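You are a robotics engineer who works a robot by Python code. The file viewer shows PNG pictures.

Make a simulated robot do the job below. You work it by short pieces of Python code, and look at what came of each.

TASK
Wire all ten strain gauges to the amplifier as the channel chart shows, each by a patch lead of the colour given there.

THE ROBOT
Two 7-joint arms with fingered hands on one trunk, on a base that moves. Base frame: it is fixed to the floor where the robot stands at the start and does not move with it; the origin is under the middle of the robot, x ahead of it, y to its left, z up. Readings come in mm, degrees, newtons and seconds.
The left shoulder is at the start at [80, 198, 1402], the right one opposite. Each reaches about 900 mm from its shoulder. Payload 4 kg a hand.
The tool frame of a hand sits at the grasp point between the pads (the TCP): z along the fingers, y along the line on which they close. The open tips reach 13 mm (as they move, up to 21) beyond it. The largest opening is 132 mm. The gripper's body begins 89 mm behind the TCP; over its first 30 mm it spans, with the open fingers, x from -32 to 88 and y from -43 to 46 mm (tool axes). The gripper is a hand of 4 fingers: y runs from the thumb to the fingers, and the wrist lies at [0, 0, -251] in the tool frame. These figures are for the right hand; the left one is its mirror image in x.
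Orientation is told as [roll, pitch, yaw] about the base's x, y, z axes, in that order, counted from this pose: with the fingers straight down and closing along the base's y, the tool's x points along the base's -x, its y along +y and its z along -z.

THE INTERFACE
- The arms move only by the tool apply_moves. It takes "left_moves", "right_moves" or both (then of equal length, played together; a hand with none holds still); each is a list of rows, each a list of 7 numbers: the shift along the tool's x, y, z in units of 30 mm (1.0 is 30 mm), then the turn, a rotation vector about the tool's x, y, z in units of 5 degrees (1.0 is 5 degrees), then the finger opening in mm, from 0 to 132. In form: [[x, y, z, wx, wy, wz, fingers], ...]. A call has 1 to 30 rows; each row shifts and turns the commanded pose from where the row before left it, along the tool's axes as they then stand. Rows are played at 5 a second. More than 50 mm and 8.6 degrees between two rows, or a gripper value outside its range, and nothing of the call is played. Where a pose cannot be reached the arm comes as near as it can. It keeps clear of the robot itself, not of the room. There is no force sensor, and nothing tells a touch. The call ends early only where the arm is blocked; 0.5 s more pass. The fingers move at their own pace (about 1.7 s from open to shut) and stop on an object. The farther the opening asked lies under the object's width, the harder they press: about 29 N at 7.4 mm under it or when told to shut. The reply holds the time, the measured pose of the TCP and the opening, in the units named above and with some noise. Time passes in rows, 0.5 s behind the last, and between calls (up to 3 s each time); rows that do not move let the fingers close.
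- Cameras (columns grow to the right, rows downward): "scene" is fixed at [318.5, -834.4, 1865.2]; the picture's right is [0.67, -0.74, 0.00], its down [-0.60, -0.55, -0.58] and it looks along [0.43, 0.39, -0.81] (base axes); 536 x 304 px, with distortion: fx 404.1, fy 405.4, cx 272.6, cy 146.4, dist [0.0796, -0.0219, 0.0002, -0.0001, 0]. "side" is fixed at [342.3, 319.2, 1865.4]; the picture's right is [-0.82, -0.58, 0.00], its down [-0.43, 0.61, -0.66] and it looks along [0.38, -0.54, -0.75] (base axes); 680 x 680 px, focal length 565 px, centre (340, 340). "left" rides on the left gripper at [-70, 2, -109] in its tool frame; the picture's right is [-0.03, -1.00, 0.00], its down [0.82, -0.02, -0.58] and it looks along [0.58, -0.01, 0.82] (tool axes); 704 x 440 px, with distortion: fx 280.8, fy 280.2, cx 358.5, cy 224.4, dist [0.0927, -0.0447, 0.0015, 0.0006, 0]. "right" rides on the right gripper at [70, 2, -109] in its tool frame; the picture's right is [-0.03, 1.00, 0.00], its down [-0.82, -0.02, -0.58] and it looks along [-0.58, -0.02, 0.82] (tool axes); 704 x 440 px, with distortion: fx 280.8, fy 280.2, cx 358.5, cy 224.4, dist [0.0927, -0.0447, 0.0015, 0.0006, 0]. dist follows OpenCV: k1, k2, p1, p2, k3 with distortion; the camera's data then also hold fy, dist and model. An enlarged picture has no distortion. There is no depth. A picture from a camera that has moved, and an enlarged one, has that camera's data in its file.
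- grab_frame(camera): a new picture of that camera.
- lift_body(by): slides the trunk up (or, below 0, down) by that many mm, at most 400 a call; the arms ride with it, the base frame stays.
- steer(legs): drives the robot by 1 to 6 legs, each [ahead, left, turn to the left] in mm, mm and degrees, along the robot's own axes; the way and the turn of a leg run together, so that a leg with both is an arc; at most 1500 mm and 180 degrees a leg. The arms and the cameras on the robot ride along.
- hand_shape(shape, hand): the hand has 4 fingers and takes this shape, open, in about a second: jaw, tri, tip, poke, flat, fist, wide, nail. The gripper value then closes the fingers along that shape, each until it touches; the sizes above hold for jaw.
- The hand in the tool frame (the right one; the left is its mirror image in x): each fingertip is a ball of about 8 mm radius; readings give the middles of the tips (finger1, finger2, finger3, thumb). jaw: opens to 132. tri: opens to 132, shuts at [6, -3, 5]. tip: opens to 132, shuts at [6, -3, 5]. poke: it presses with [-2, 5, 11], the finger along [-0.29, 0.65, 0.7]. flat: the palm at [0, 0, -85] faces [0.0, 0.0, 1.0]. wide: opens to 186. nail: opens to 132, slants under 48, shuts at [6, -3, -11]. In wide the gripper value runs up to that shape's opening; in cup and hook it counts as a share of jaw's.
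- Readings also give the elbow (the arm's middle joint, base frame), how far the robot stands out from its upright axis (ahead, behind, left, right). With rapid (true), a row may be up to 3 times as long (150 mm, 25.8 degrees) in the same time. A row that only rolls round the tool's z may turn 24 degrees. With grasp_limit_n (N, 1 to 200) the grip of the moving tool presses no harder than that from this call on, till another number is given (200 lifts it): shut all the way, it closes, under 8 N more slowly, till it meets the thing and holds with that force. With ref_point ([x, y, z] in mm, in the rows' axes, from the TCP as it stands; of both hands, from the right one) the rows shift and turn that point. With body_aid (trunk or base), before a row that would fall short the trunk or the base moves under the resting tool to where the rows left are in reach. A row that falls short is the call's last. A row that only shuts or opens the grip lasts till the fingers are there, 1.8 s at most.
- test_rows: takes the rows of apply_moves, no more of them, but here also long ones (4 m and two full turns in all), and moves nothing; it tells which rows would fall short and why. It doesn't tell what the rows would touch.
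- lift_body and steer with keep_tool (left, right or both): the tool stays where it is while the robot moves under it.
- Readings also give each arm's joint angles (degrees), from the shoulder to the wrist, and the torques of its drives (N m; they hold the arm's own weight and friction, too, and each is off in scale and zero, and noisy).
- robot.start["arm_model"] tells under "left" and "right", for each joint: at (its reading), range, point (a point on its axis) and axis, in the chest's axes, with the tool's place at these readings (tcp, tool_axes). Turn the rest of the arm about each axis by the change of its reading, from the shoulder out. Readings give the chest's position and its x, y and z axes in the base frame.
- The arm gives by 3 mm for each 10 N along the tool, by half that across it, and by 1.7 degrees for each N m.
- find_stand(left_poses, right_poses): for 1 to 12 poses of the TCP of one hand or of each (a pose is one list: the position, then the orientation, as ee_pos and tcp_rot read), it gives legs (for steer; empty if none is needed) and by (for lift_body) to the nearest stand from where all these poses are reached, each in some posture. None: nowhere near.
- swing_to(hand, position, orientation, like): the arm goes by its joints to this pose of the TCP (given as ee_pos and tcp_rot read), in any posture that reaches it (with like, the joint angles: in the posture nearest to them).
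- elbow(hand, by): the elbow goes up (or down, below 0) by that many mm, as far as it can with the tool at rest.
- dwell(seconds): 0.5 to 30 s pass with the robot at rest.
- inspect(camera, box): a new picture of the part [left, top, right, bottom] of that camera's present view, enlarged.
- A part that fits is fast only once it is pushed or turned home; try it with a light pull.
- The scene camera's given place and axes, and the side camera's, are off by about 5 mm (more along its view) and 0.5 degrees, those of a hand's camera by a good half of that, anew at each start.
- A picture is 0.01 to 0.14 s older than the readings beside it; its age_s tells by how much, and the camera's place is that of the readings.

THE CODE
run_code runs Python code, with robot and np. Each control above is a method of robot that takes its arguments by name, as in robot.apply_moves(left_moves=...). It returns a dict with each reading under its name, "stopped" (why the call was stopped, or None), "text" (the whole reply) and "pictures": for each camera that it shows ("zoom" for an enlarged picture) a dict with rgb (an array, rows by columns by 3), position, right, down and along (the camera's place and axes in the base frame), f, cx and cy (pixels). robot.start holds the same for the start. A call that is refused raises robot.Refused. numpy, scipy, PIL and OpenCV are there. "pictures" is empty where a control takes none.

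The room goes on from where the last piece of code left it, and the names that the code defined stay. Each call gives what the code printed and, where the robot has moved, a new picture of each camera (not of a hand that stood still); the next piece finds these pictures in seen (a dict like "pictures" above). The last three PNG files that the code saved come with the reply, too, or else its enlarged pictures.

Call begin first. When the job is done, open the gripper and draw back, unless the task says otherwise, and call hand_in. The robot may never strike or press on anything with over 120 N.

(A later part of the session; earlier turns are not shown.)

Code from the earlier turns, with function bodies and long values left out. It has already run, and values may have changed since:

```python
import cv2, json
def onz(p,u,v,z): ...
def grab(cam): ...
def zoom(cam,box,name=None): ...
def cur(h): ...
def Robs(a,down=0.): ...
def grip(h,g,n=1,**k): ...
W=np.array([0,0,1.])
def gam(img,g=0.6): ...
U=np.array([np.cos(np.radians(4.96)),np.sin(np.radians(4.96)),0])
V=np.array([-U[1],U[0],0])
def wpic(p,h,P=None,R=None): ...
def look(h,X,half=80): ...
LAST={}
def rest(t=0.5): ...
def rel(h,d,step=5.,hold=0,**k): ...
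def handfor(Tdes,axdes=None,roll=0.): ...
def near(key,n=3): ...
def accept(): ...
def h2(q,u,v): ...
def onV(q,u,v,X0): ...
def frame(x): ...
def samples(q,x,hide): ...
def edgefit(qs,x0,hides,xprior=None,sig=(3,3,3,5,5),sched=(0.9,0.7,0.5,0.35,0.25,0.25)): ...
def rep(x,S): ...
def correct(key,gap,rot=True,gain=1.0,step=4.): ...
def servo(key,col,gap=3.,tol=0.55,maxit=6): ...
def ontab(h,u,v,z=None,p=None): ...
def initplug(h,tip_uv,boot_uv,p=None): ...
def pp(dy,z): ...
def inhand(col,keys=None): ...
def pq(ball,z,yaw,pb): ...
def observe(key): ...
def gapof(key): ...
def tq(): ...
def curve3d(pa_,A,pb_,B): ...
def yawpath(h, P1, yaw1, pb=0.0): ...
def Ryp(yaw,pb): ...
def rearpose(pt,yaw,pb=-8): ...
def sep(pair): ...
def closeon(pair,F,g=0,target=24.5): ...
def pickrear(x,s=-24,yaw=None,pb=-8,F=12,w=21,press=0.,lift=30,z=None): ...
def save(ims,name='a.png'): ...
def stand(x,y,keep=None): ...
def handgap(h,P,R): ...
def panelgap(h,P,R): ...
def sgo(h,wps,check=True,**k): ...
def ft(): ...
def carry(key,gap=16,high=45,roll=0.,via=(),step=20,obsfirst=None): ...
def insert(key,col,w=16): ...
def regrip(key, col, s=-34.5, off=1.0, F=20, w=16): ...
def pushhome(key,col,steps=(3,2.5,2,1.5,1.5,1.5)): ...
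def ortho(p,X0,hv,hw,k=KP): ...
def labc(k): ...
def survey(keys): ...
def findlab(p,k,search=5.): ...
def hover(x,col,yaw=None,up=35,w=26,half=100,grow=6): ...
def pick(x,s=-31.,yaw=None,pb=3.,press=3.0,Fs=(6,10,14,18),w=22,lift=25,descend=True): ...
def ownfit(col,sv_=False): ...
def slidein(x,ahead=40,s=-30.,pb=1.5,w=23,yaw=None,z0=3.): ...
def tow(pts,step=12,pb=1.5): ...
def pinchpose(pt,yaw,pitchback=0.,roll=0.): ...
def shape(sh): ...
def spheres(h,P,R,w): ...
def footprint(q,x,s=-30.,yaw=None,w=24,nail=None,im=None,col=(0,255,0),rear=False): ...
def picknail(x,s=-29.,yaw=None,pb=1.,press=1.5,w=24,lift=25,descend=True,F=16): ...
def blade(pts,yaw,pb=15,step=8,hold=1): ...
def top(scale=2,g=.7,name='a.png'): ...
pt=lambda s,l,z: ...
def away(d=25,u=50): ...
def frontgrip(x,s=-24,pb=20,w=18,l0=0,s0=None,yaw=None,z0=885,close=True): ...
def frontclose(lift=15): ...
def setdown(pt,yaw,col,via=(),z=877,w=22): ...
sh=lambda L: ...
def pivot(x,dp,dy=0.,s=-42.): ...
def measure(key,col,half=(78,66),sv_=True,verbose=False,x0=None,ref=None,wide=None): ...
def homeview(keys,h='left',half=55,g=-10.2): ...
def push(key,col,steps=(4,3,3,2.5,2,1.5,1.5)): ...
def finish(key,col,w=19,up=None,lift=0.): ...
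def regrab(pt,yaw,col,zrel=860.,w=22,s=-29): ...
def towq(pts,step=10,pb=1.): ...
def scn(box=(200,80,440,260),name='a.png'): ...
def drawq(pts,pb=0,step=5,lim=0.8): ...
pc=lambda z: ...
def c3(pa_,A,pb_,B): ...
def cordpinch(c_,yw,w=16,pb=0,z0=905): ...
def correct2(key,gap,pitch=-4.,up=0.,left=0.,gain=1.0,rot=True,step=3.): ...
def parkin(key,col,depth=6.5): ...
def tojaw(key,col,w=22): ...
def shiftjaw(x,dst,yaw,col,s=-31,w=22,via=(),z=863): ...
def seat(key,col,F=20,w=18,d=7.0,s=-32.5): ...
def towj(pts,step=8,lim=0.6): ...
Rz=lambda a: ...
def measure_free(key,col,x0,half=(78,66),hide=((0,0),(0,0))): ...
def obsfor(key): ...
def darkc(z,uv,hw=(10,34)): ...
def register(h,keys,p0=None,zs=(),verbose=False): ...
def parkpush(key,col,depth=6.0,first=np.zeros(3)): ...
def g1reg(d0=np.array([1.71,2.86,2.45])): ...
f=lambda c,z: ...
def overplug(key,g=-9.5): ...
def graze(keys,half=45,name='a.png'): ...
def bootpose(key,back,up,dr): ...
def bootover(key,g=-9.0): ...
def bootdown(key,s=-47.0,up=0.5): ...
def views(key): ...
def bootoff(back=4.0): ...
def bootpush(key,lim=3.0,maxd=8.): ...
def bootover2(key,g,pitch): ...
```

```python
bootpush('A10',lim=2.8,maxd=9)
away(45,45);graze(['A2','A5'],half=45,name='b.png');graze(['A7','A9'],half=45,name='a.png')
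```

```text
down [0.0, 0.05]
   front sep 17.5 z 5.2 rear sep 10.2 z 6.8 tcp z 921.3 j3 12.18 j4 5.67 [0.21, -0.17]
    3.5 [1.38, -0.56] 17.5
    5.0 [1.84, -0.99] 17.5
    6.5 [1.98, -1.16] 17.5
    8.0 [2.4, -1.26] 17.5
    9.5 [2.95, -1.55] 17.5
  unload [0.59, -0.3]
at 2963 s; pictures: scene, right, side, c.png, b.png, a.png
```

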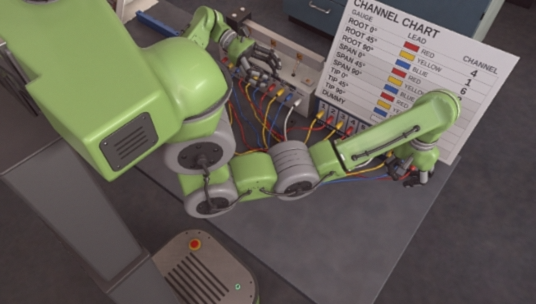

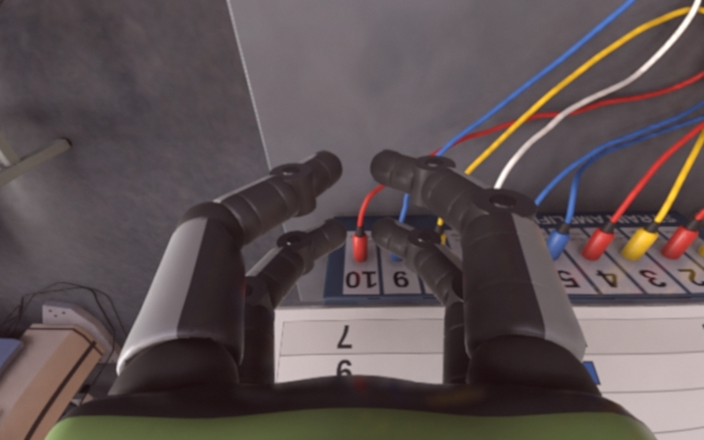

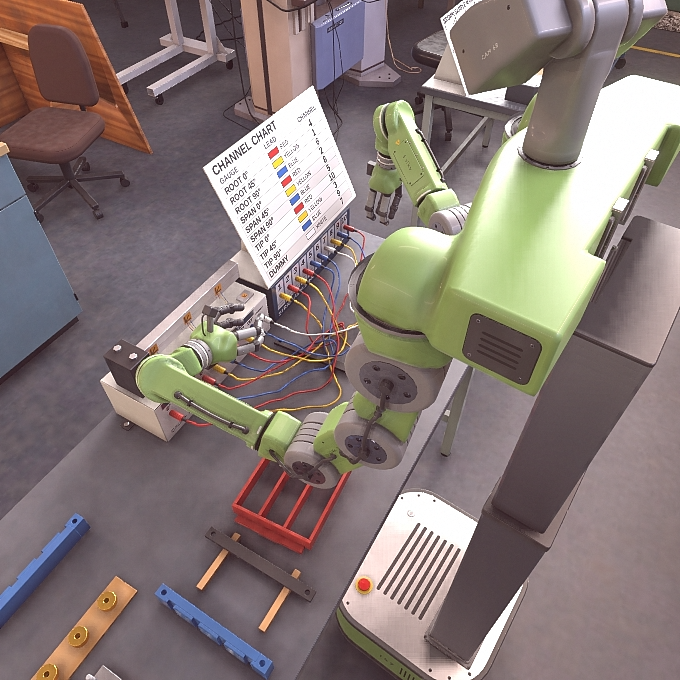

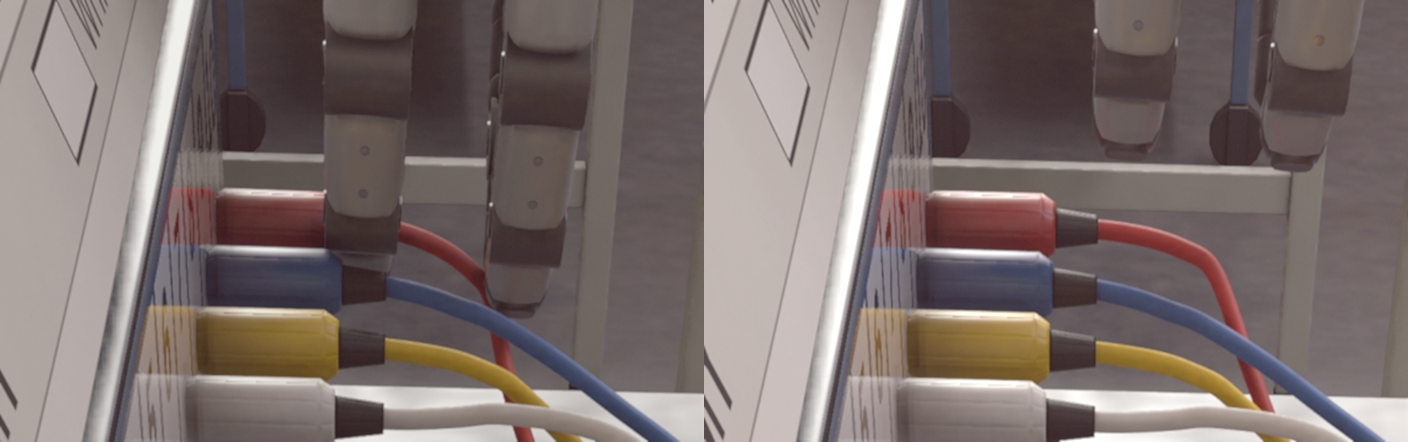

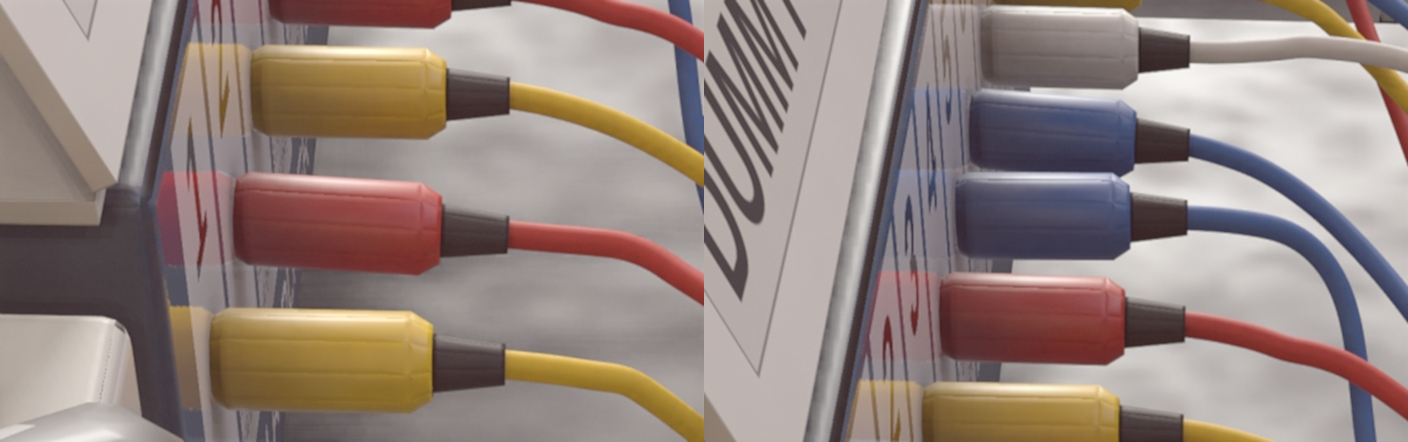

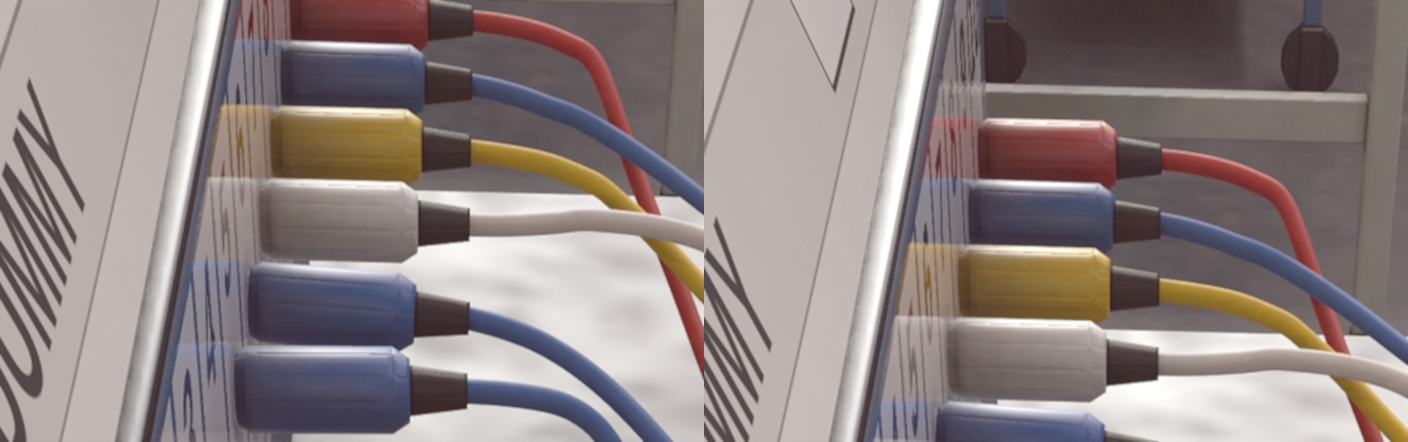

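```python
x=bootover2('A6',-9.8,3.0);LAST['dr'][2]=min(LAST['dr'][2],0.8)
bootpush('A6',lim=2.3,maxd=7.5)
x=bootover2('A2',-9.8,2.6)
```

```text
A6 gap -10.03 left -0.14 up 0.58 yaw -2.67 pitch 2.84 [[106, 0, 18]] dr [0.3 0.1 0.5] 6
  down [0.16, 0.08]
   front sep 16.1 z 4.5 rear sep 10.5 z 5.7 tcp z 921.5 j3 12.01 j4 5.48 [0.08, -0.18]
    3.5 [0.76, -1.48] 3.4
    5.0 [1.1, -1.6] 3.6
    6.5 [1.32, -1.76] 3.8
    8.0 [1.46, -2.16] 3.8
  unload [0.21, -0.59]
A2 gap -9.88 left 0.10 up 0.61 yaw -0.84 pitch 2.19 [[105, 0, 19]] dr [ 0.6 -1.6  0.3] 6
at 2987 s; pictures: scene, right, side, b.png, c.png, a.png
```

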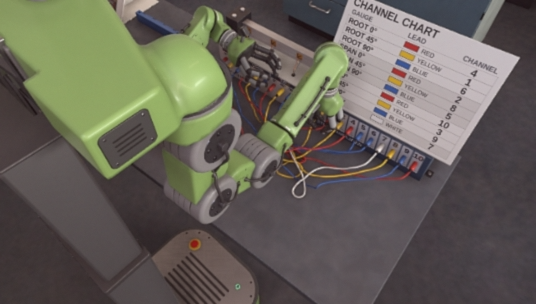

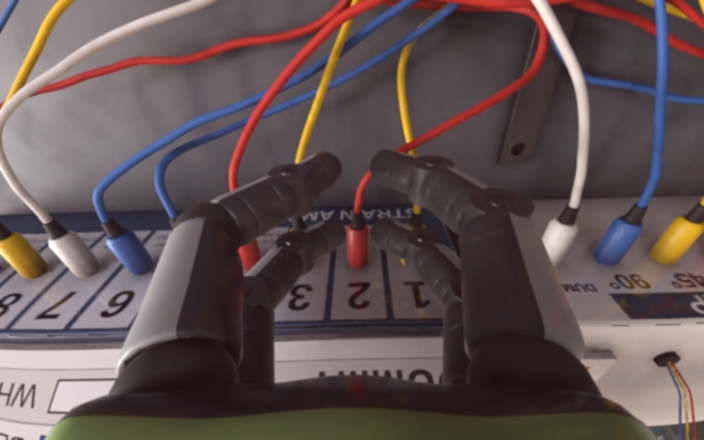

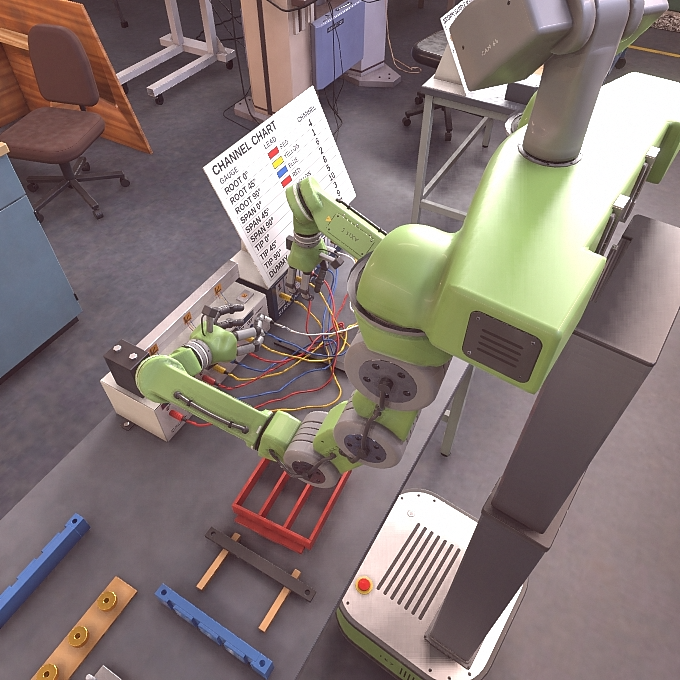

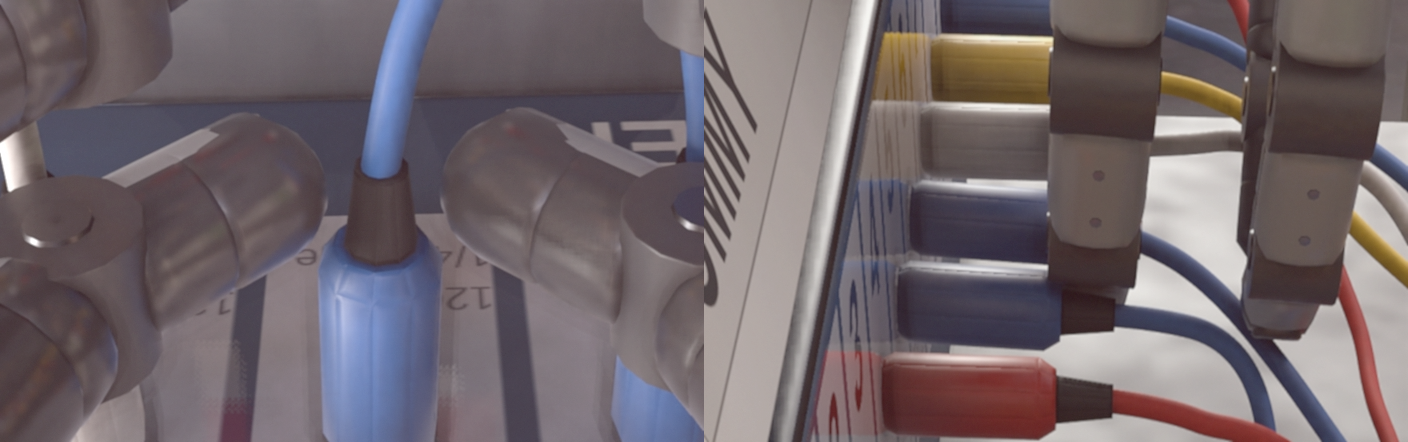

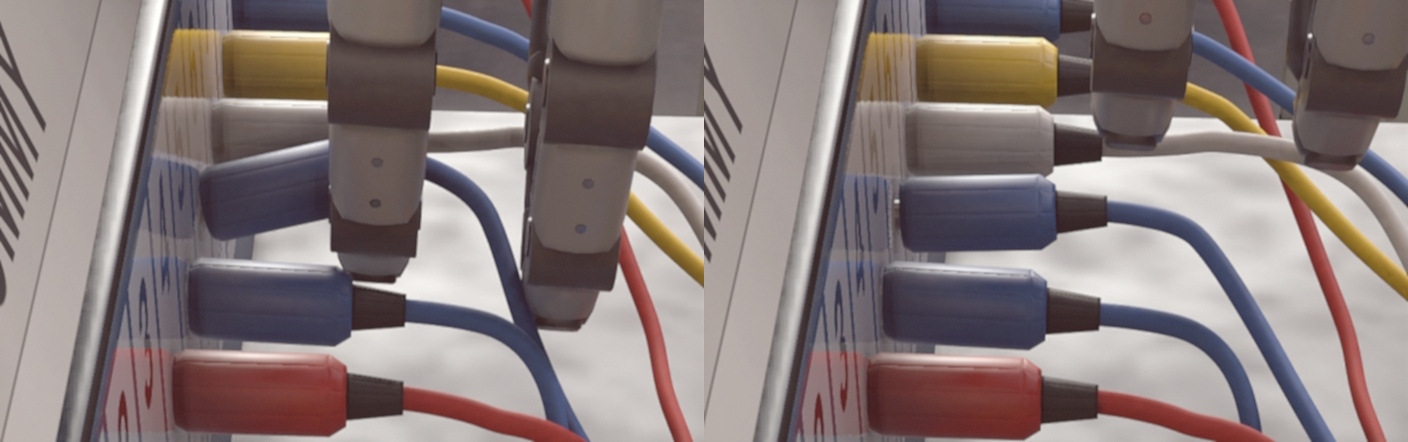

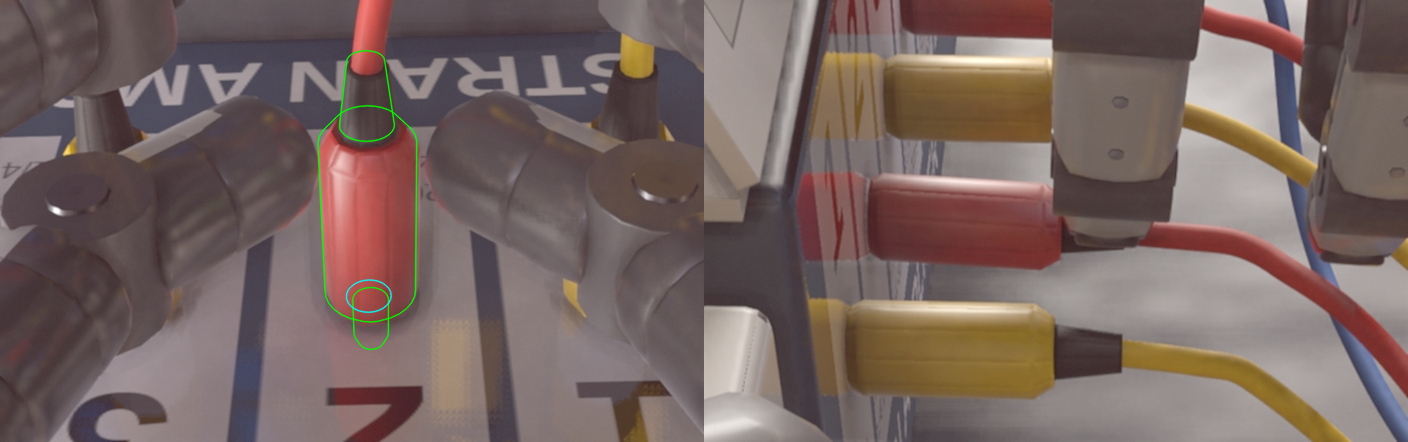

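```python
x=bootover2('A6',-8.6,0.0)
bootdown('A6',s=-44.8,up=1.5);save(views('A6'),'b.png');print(ft(),tq())
```

```text
A6 gap -9.31 left 0.08 up 0.38 yaw -1.12 pitch -0.28 [[84, 0, 32]] dr [-0.5 -0.5 -1. ] 4
front sep 28.1 z 5.2 rear sep 27.4 z 4.8 tcp z 921.9 j3 11.11 j4 5.77 [0.35, 16.85, 11.11, 5.77, 0.08, 0.09, -0.04]
at 2994 s; pictures: scene, right, side, a.png, b.png
```

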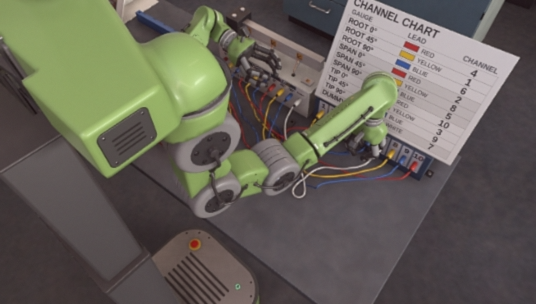

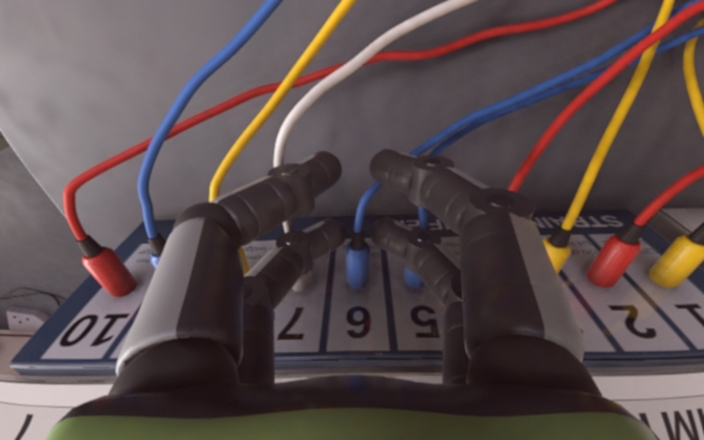

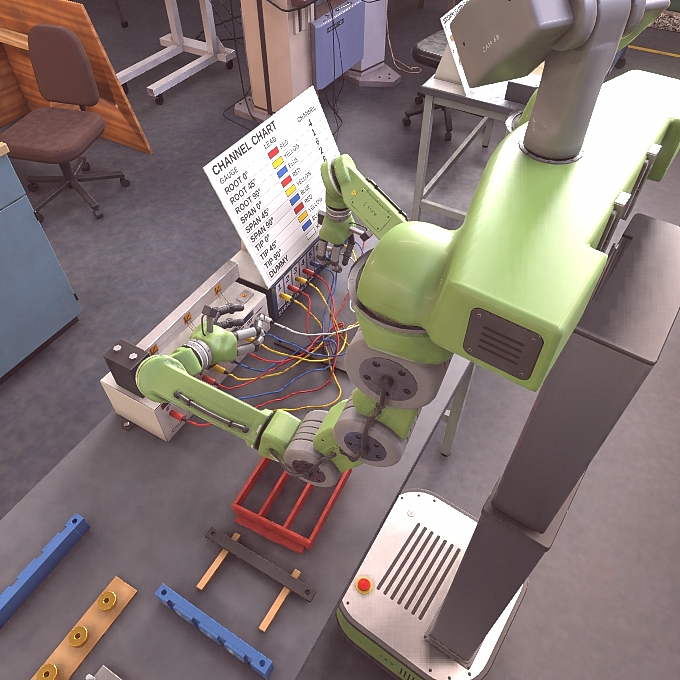

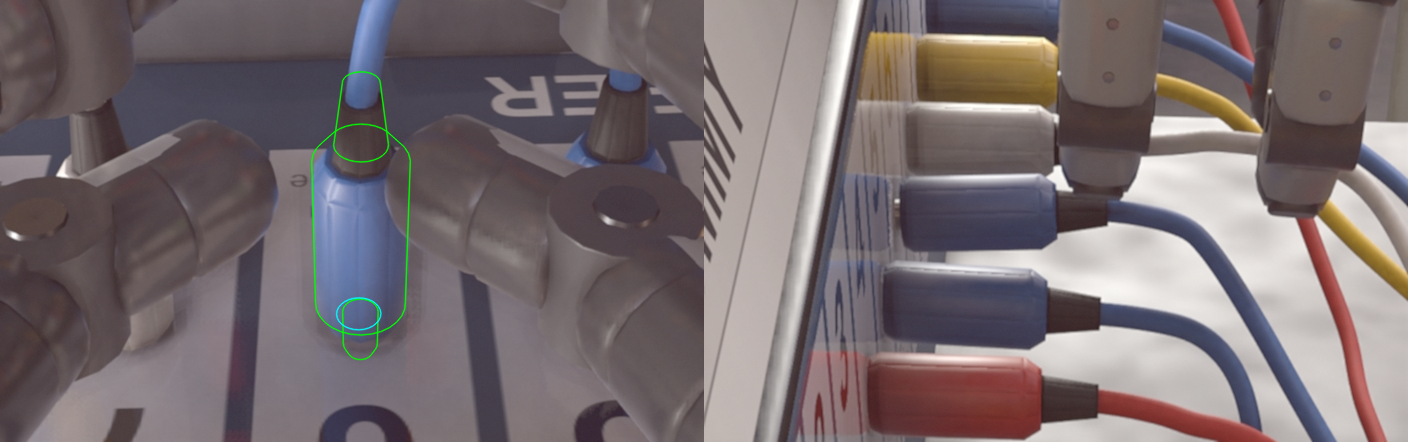

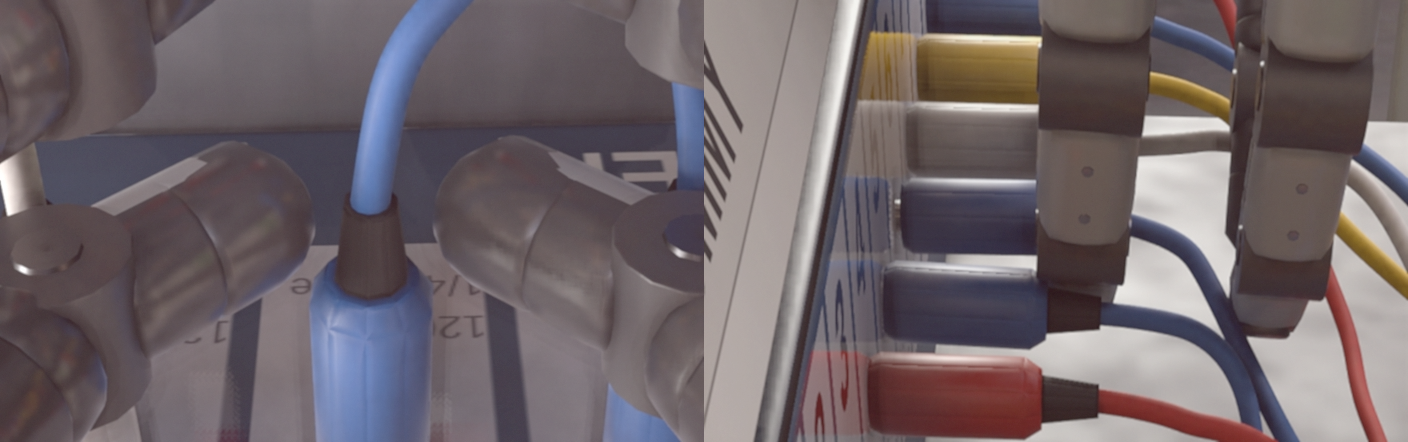

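```python
rel('right',3.5*W+0.3*U,step=2,hold=2);save(views('A6'),'b.png');print(ft(),tq())
```

```text
front sep 28.1 z 5.2 rear sep 27.4 z 4.8 tcp z 924.0 j3 11.04 j4 5.09 [0.15, 17.24, 11.04, 5.09, 0.09, -0.08, 0.0]
at 2995 s; pictures: scene, side, b.png
```

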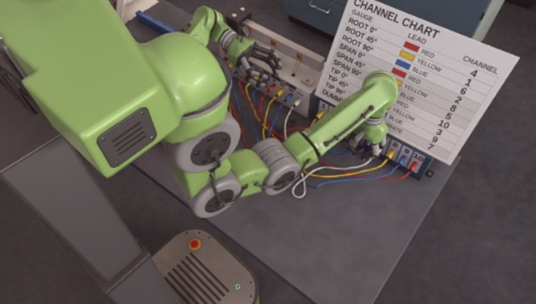

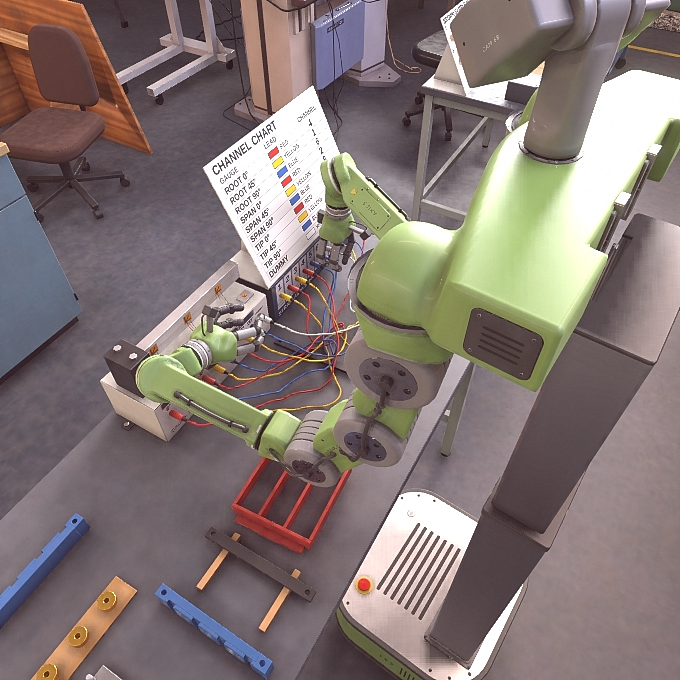

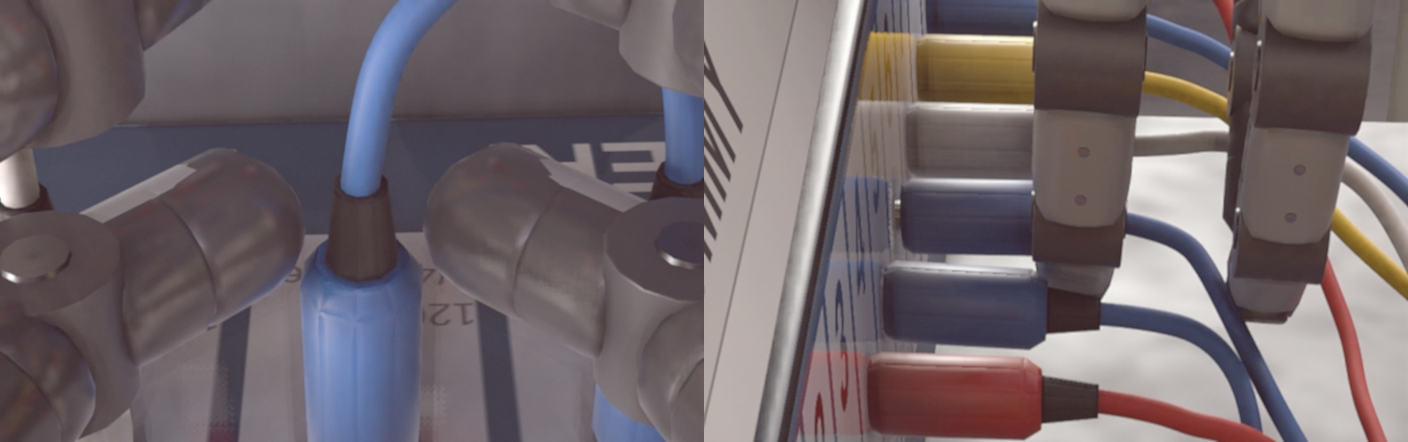

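```python
rel('right',1.3*W,step=2,hold=2)
grip('right',0,2,grasp_limit_n=8);rest(.6);print(ft(),tq()[4:6]);v0=views('A6')
tot=0
while tot<9 and np.hypot(*tq()[4:6])<2.3 and sep('front')>14.5:
    rel('right',1.5*U,step=1.5,hold=1);tot+=1.5;print('   ',tot,tq()[4:6],round(sep('front'),1))
v1=views('A6');bootoff(max(1.5,tot-2.5));v2=views('A6')
save(v0,'b.png');save([v1[1],v2[1]],'c.png')
```

```text
front sep 18.2 z 4.3 rear sep 10.5 z 5.7 tcp z 926.0 j3 11.44 j4 5.85 [0.19, -0.09]
    1.5 [0.55, -0.53] 18.1
    3.0 [0.98, -0.72] 18.7
    4.5 [1.28, -0.91] 19.6
    6.0 [1.23, -1.21] 19.6
    7.5 [2.03, -1.42] 18.5
  unload [0.87, -0.17]
at 3005 s; pictures: scene, right, side, b.png, c.png
```

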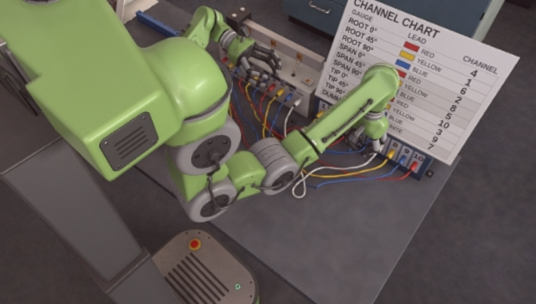

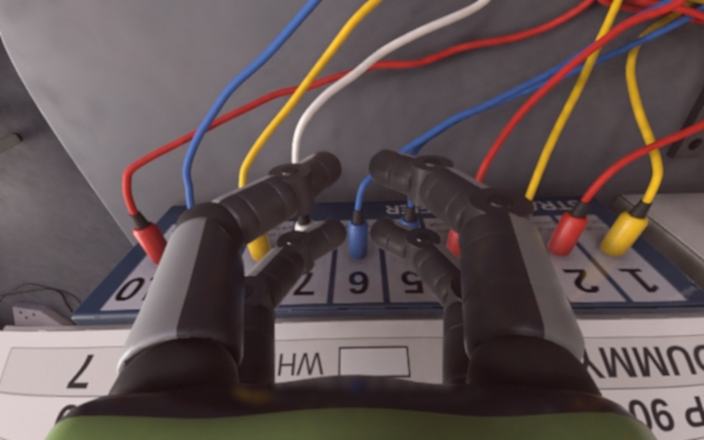

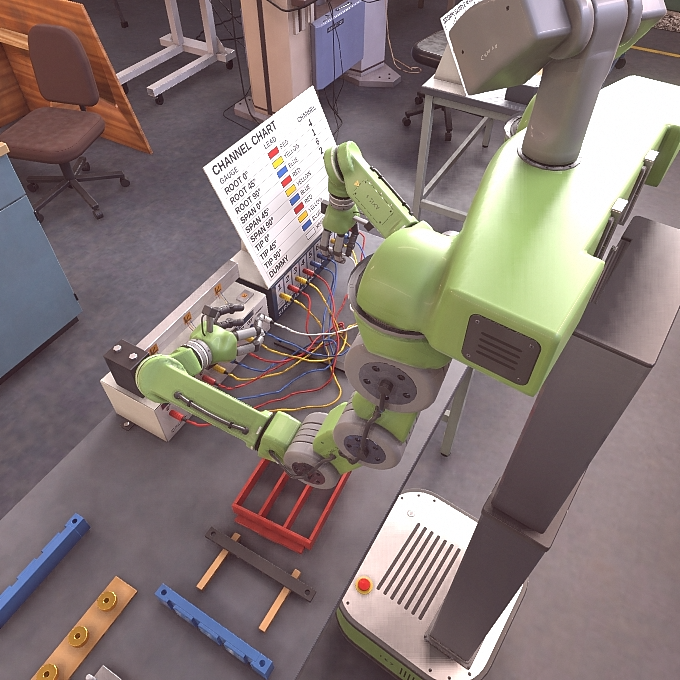

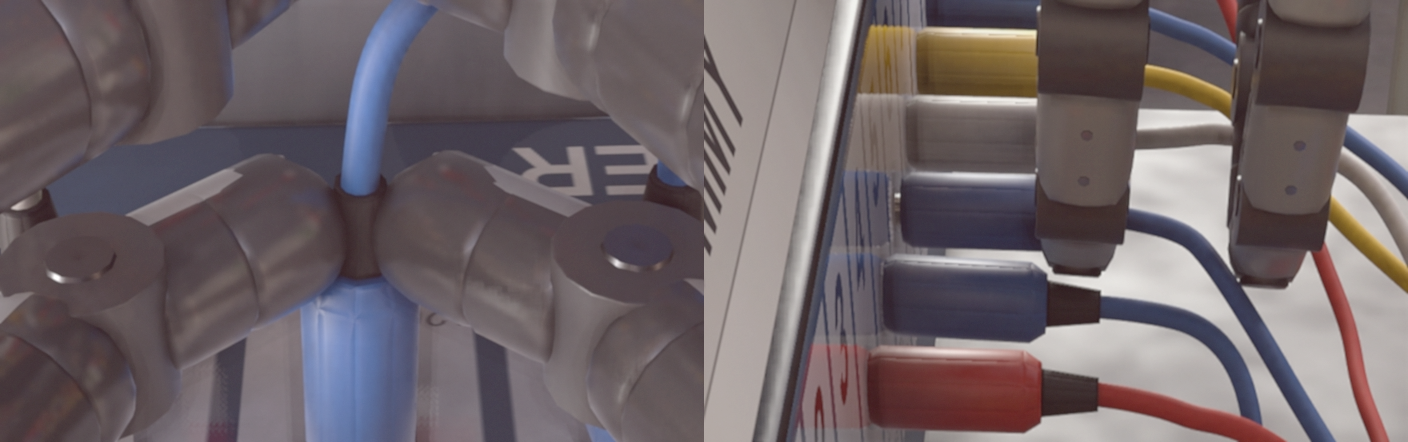

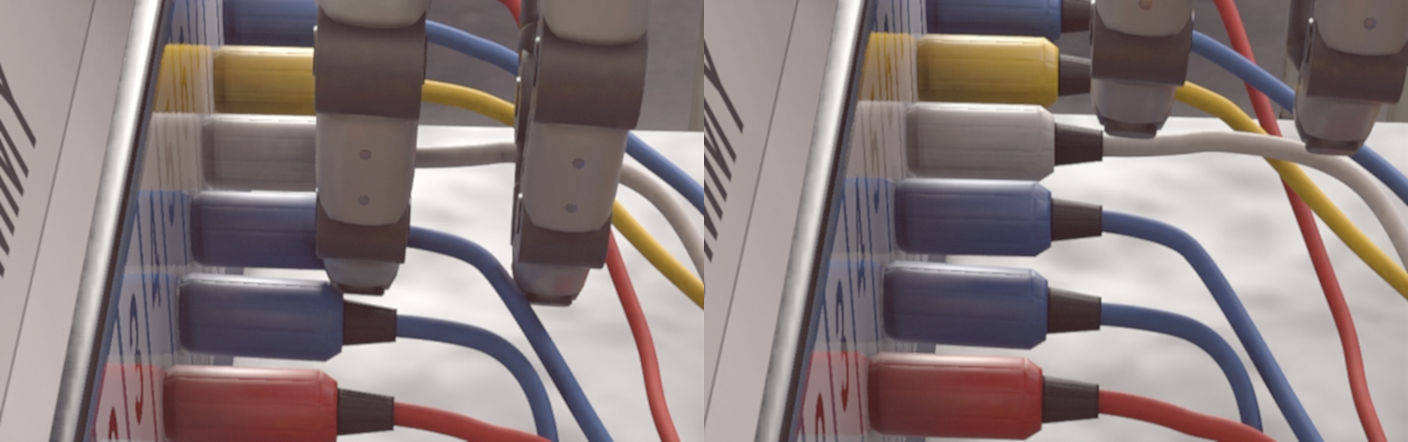

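```python
away(45,45)
P,R=cur('left');sgo('left',[(P-50*U+30*W+40*V,R),(np.array([870,-40,1070.]),Rz(20)@Robs(20,10))],g=90,step=20,hold=0)
sgo('right',[pinchpose([880,-470,1010],5,0),pinchpose([840,-400,1010],5,0)],g=132,step=15,hold=4)
q=grab('right');a=cv2.resize(gam(q['rgb'],.7),None,fx=2,fy=2,interpolation=cv2.INTER_CUBIC);save([a],'a.png')
```

```text
at 3014 s; pictures: scene, right, left, side, a.png
```

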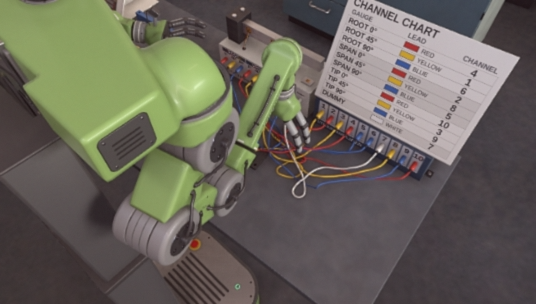

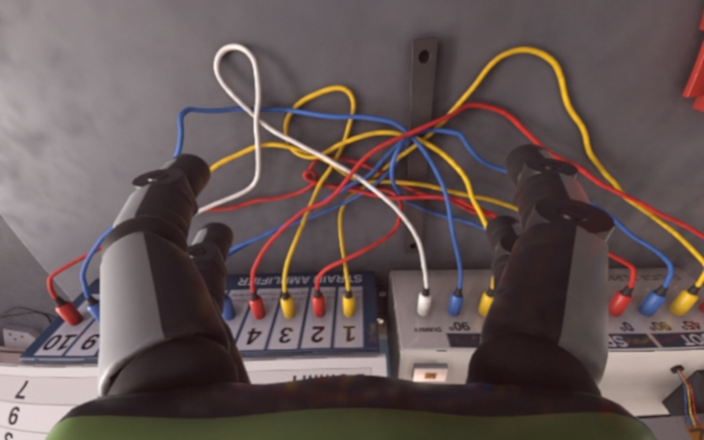

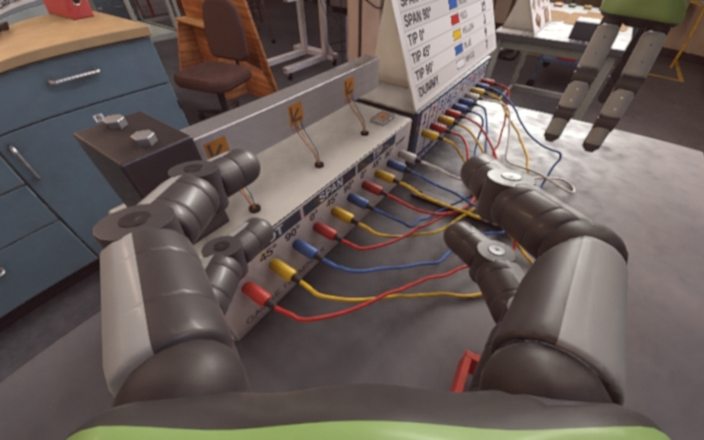

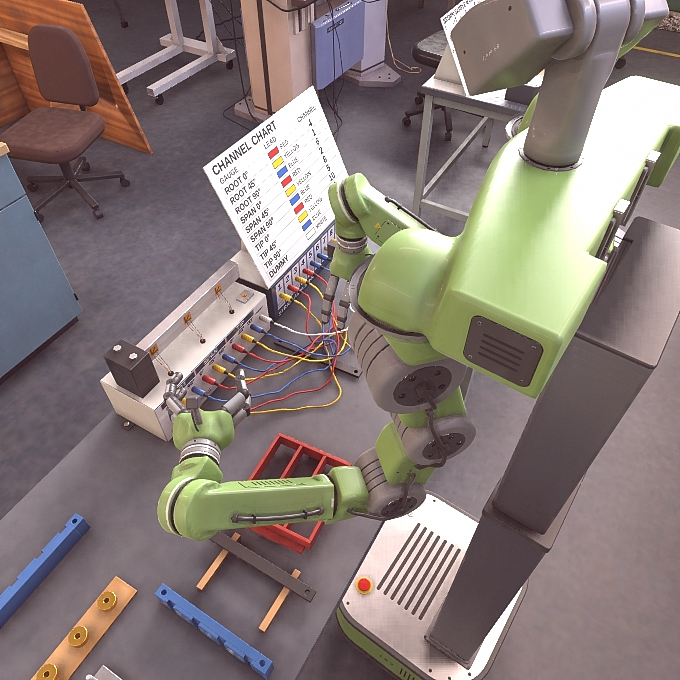

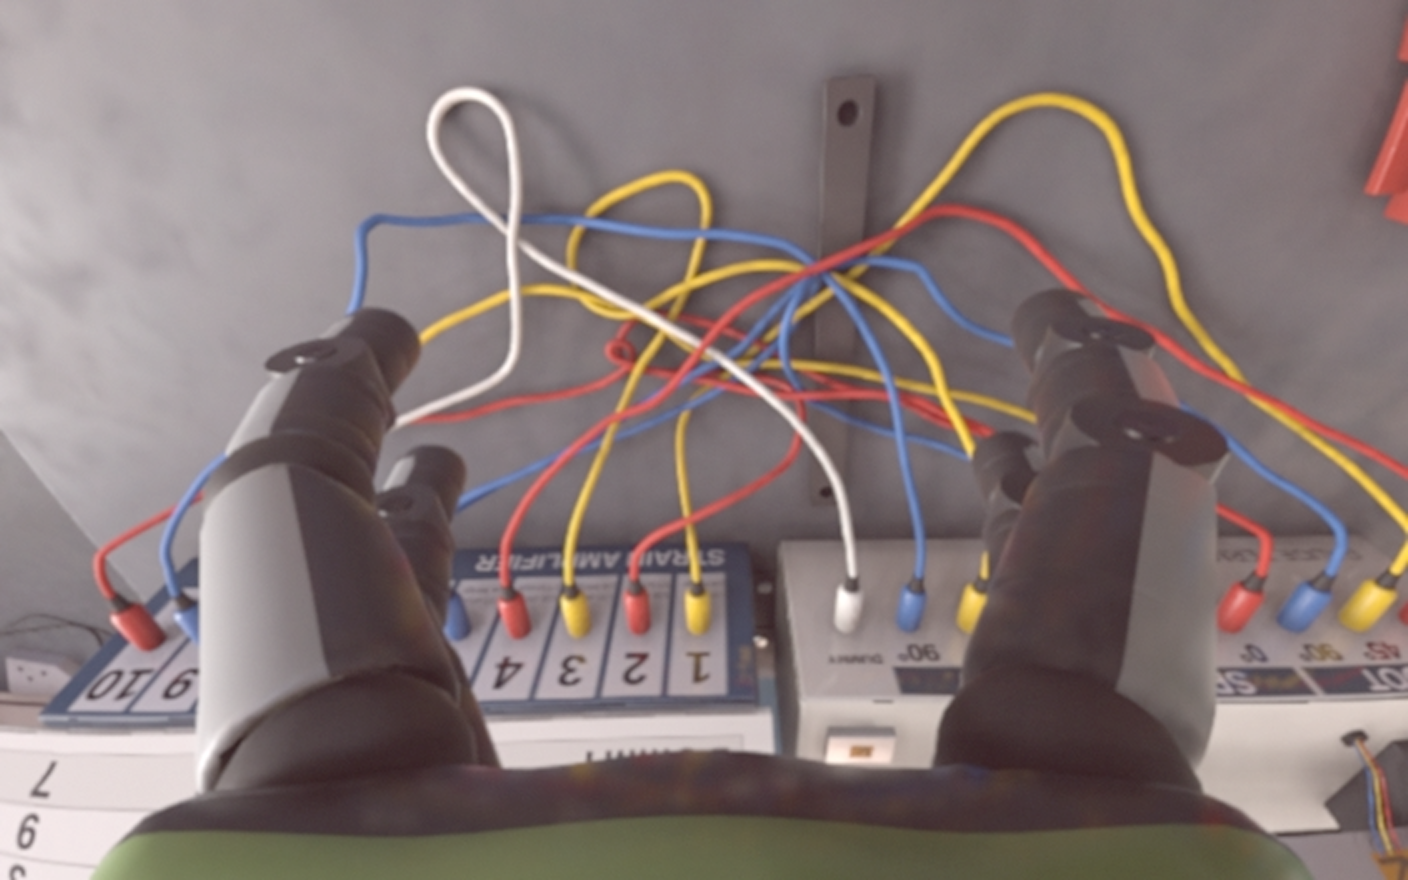

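```python
z1=gam(zoom('right',[265,100,385,220])['rgb'],.65);z2=gam(zoom('right',[345,100,505,240])['rgb'],.65)
up=lambda z:cv2.resize(z,None,fx=1.6,fy=1.6,interpolation=cv2.INTER_CUBIC)
save([up(z1)],'a.png');save([up(z2)],'b.png')
zc=zoom('scene',[325,0,525,170]);save([cv2.resize(gam(zc['rgb'],.9),None,fx=1.8,fy=1.8,interpolation=cv2.INTER_CUBIC)],'c.png')
```

```text
at 3014 s; pictures: a.png, b.png, c.png
```

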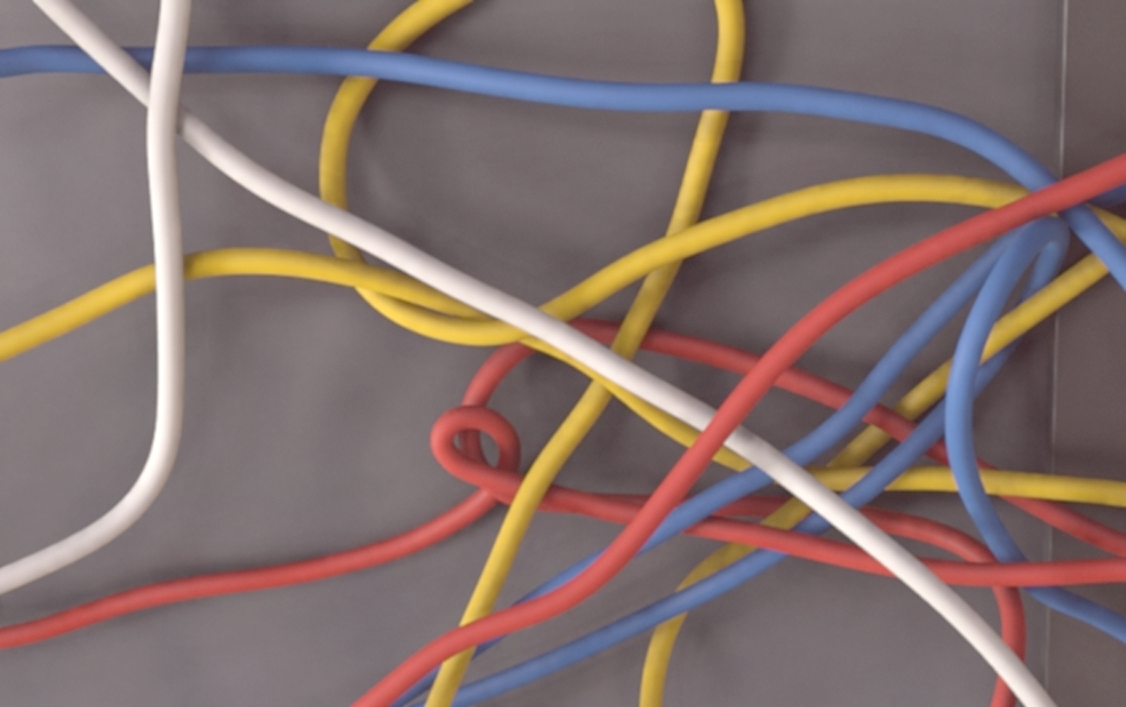

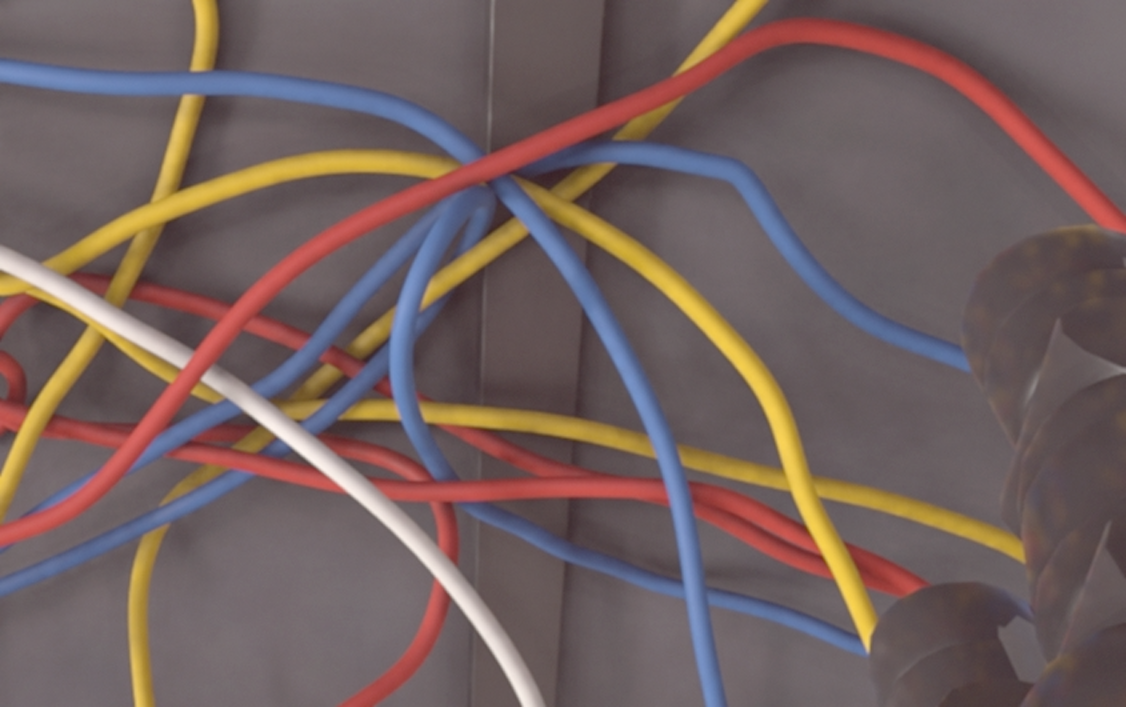

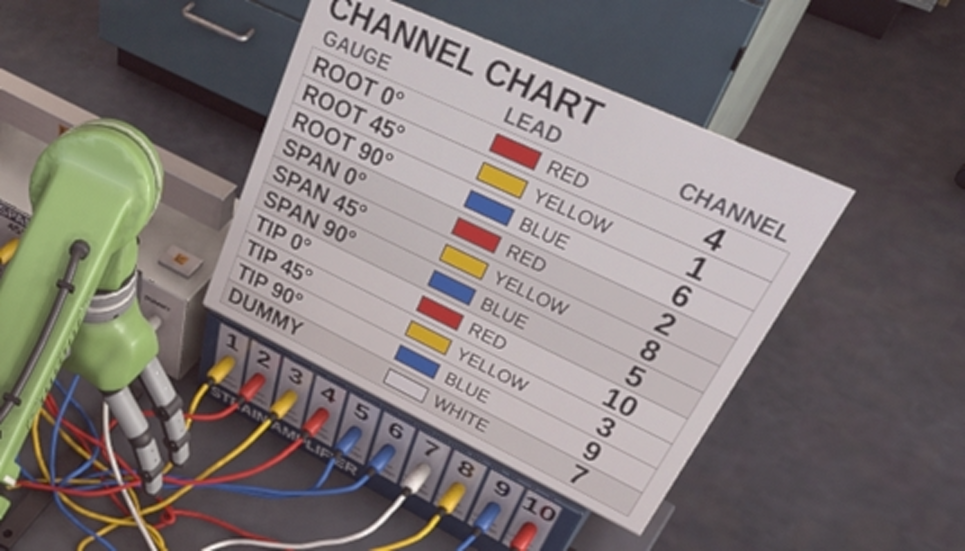

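```python
q=wpic(grab('right'),'right');Kr=onz(q,310,176,865);Kb=onz(q,404,143,875);print(Kr,Kb)
sgo('right',yawpath('right',pinchpose([880,-400,975],70,0)[0],70,0),g=132,step=15,hold=4)
p0,za=look('right',Kr,55);p0,zb=look('right',Kb,60)
save([up(gam(za['rgb'],.65))],'a.png');save([up(gam(zb['rgb'],.65))],'b.png')
```

```text
[ 878.68 -445.5   865.  ] [ 836.4  -357.99  875.  ]
at 3018 s; pictures: scene, right, side, a.png, b.png
```

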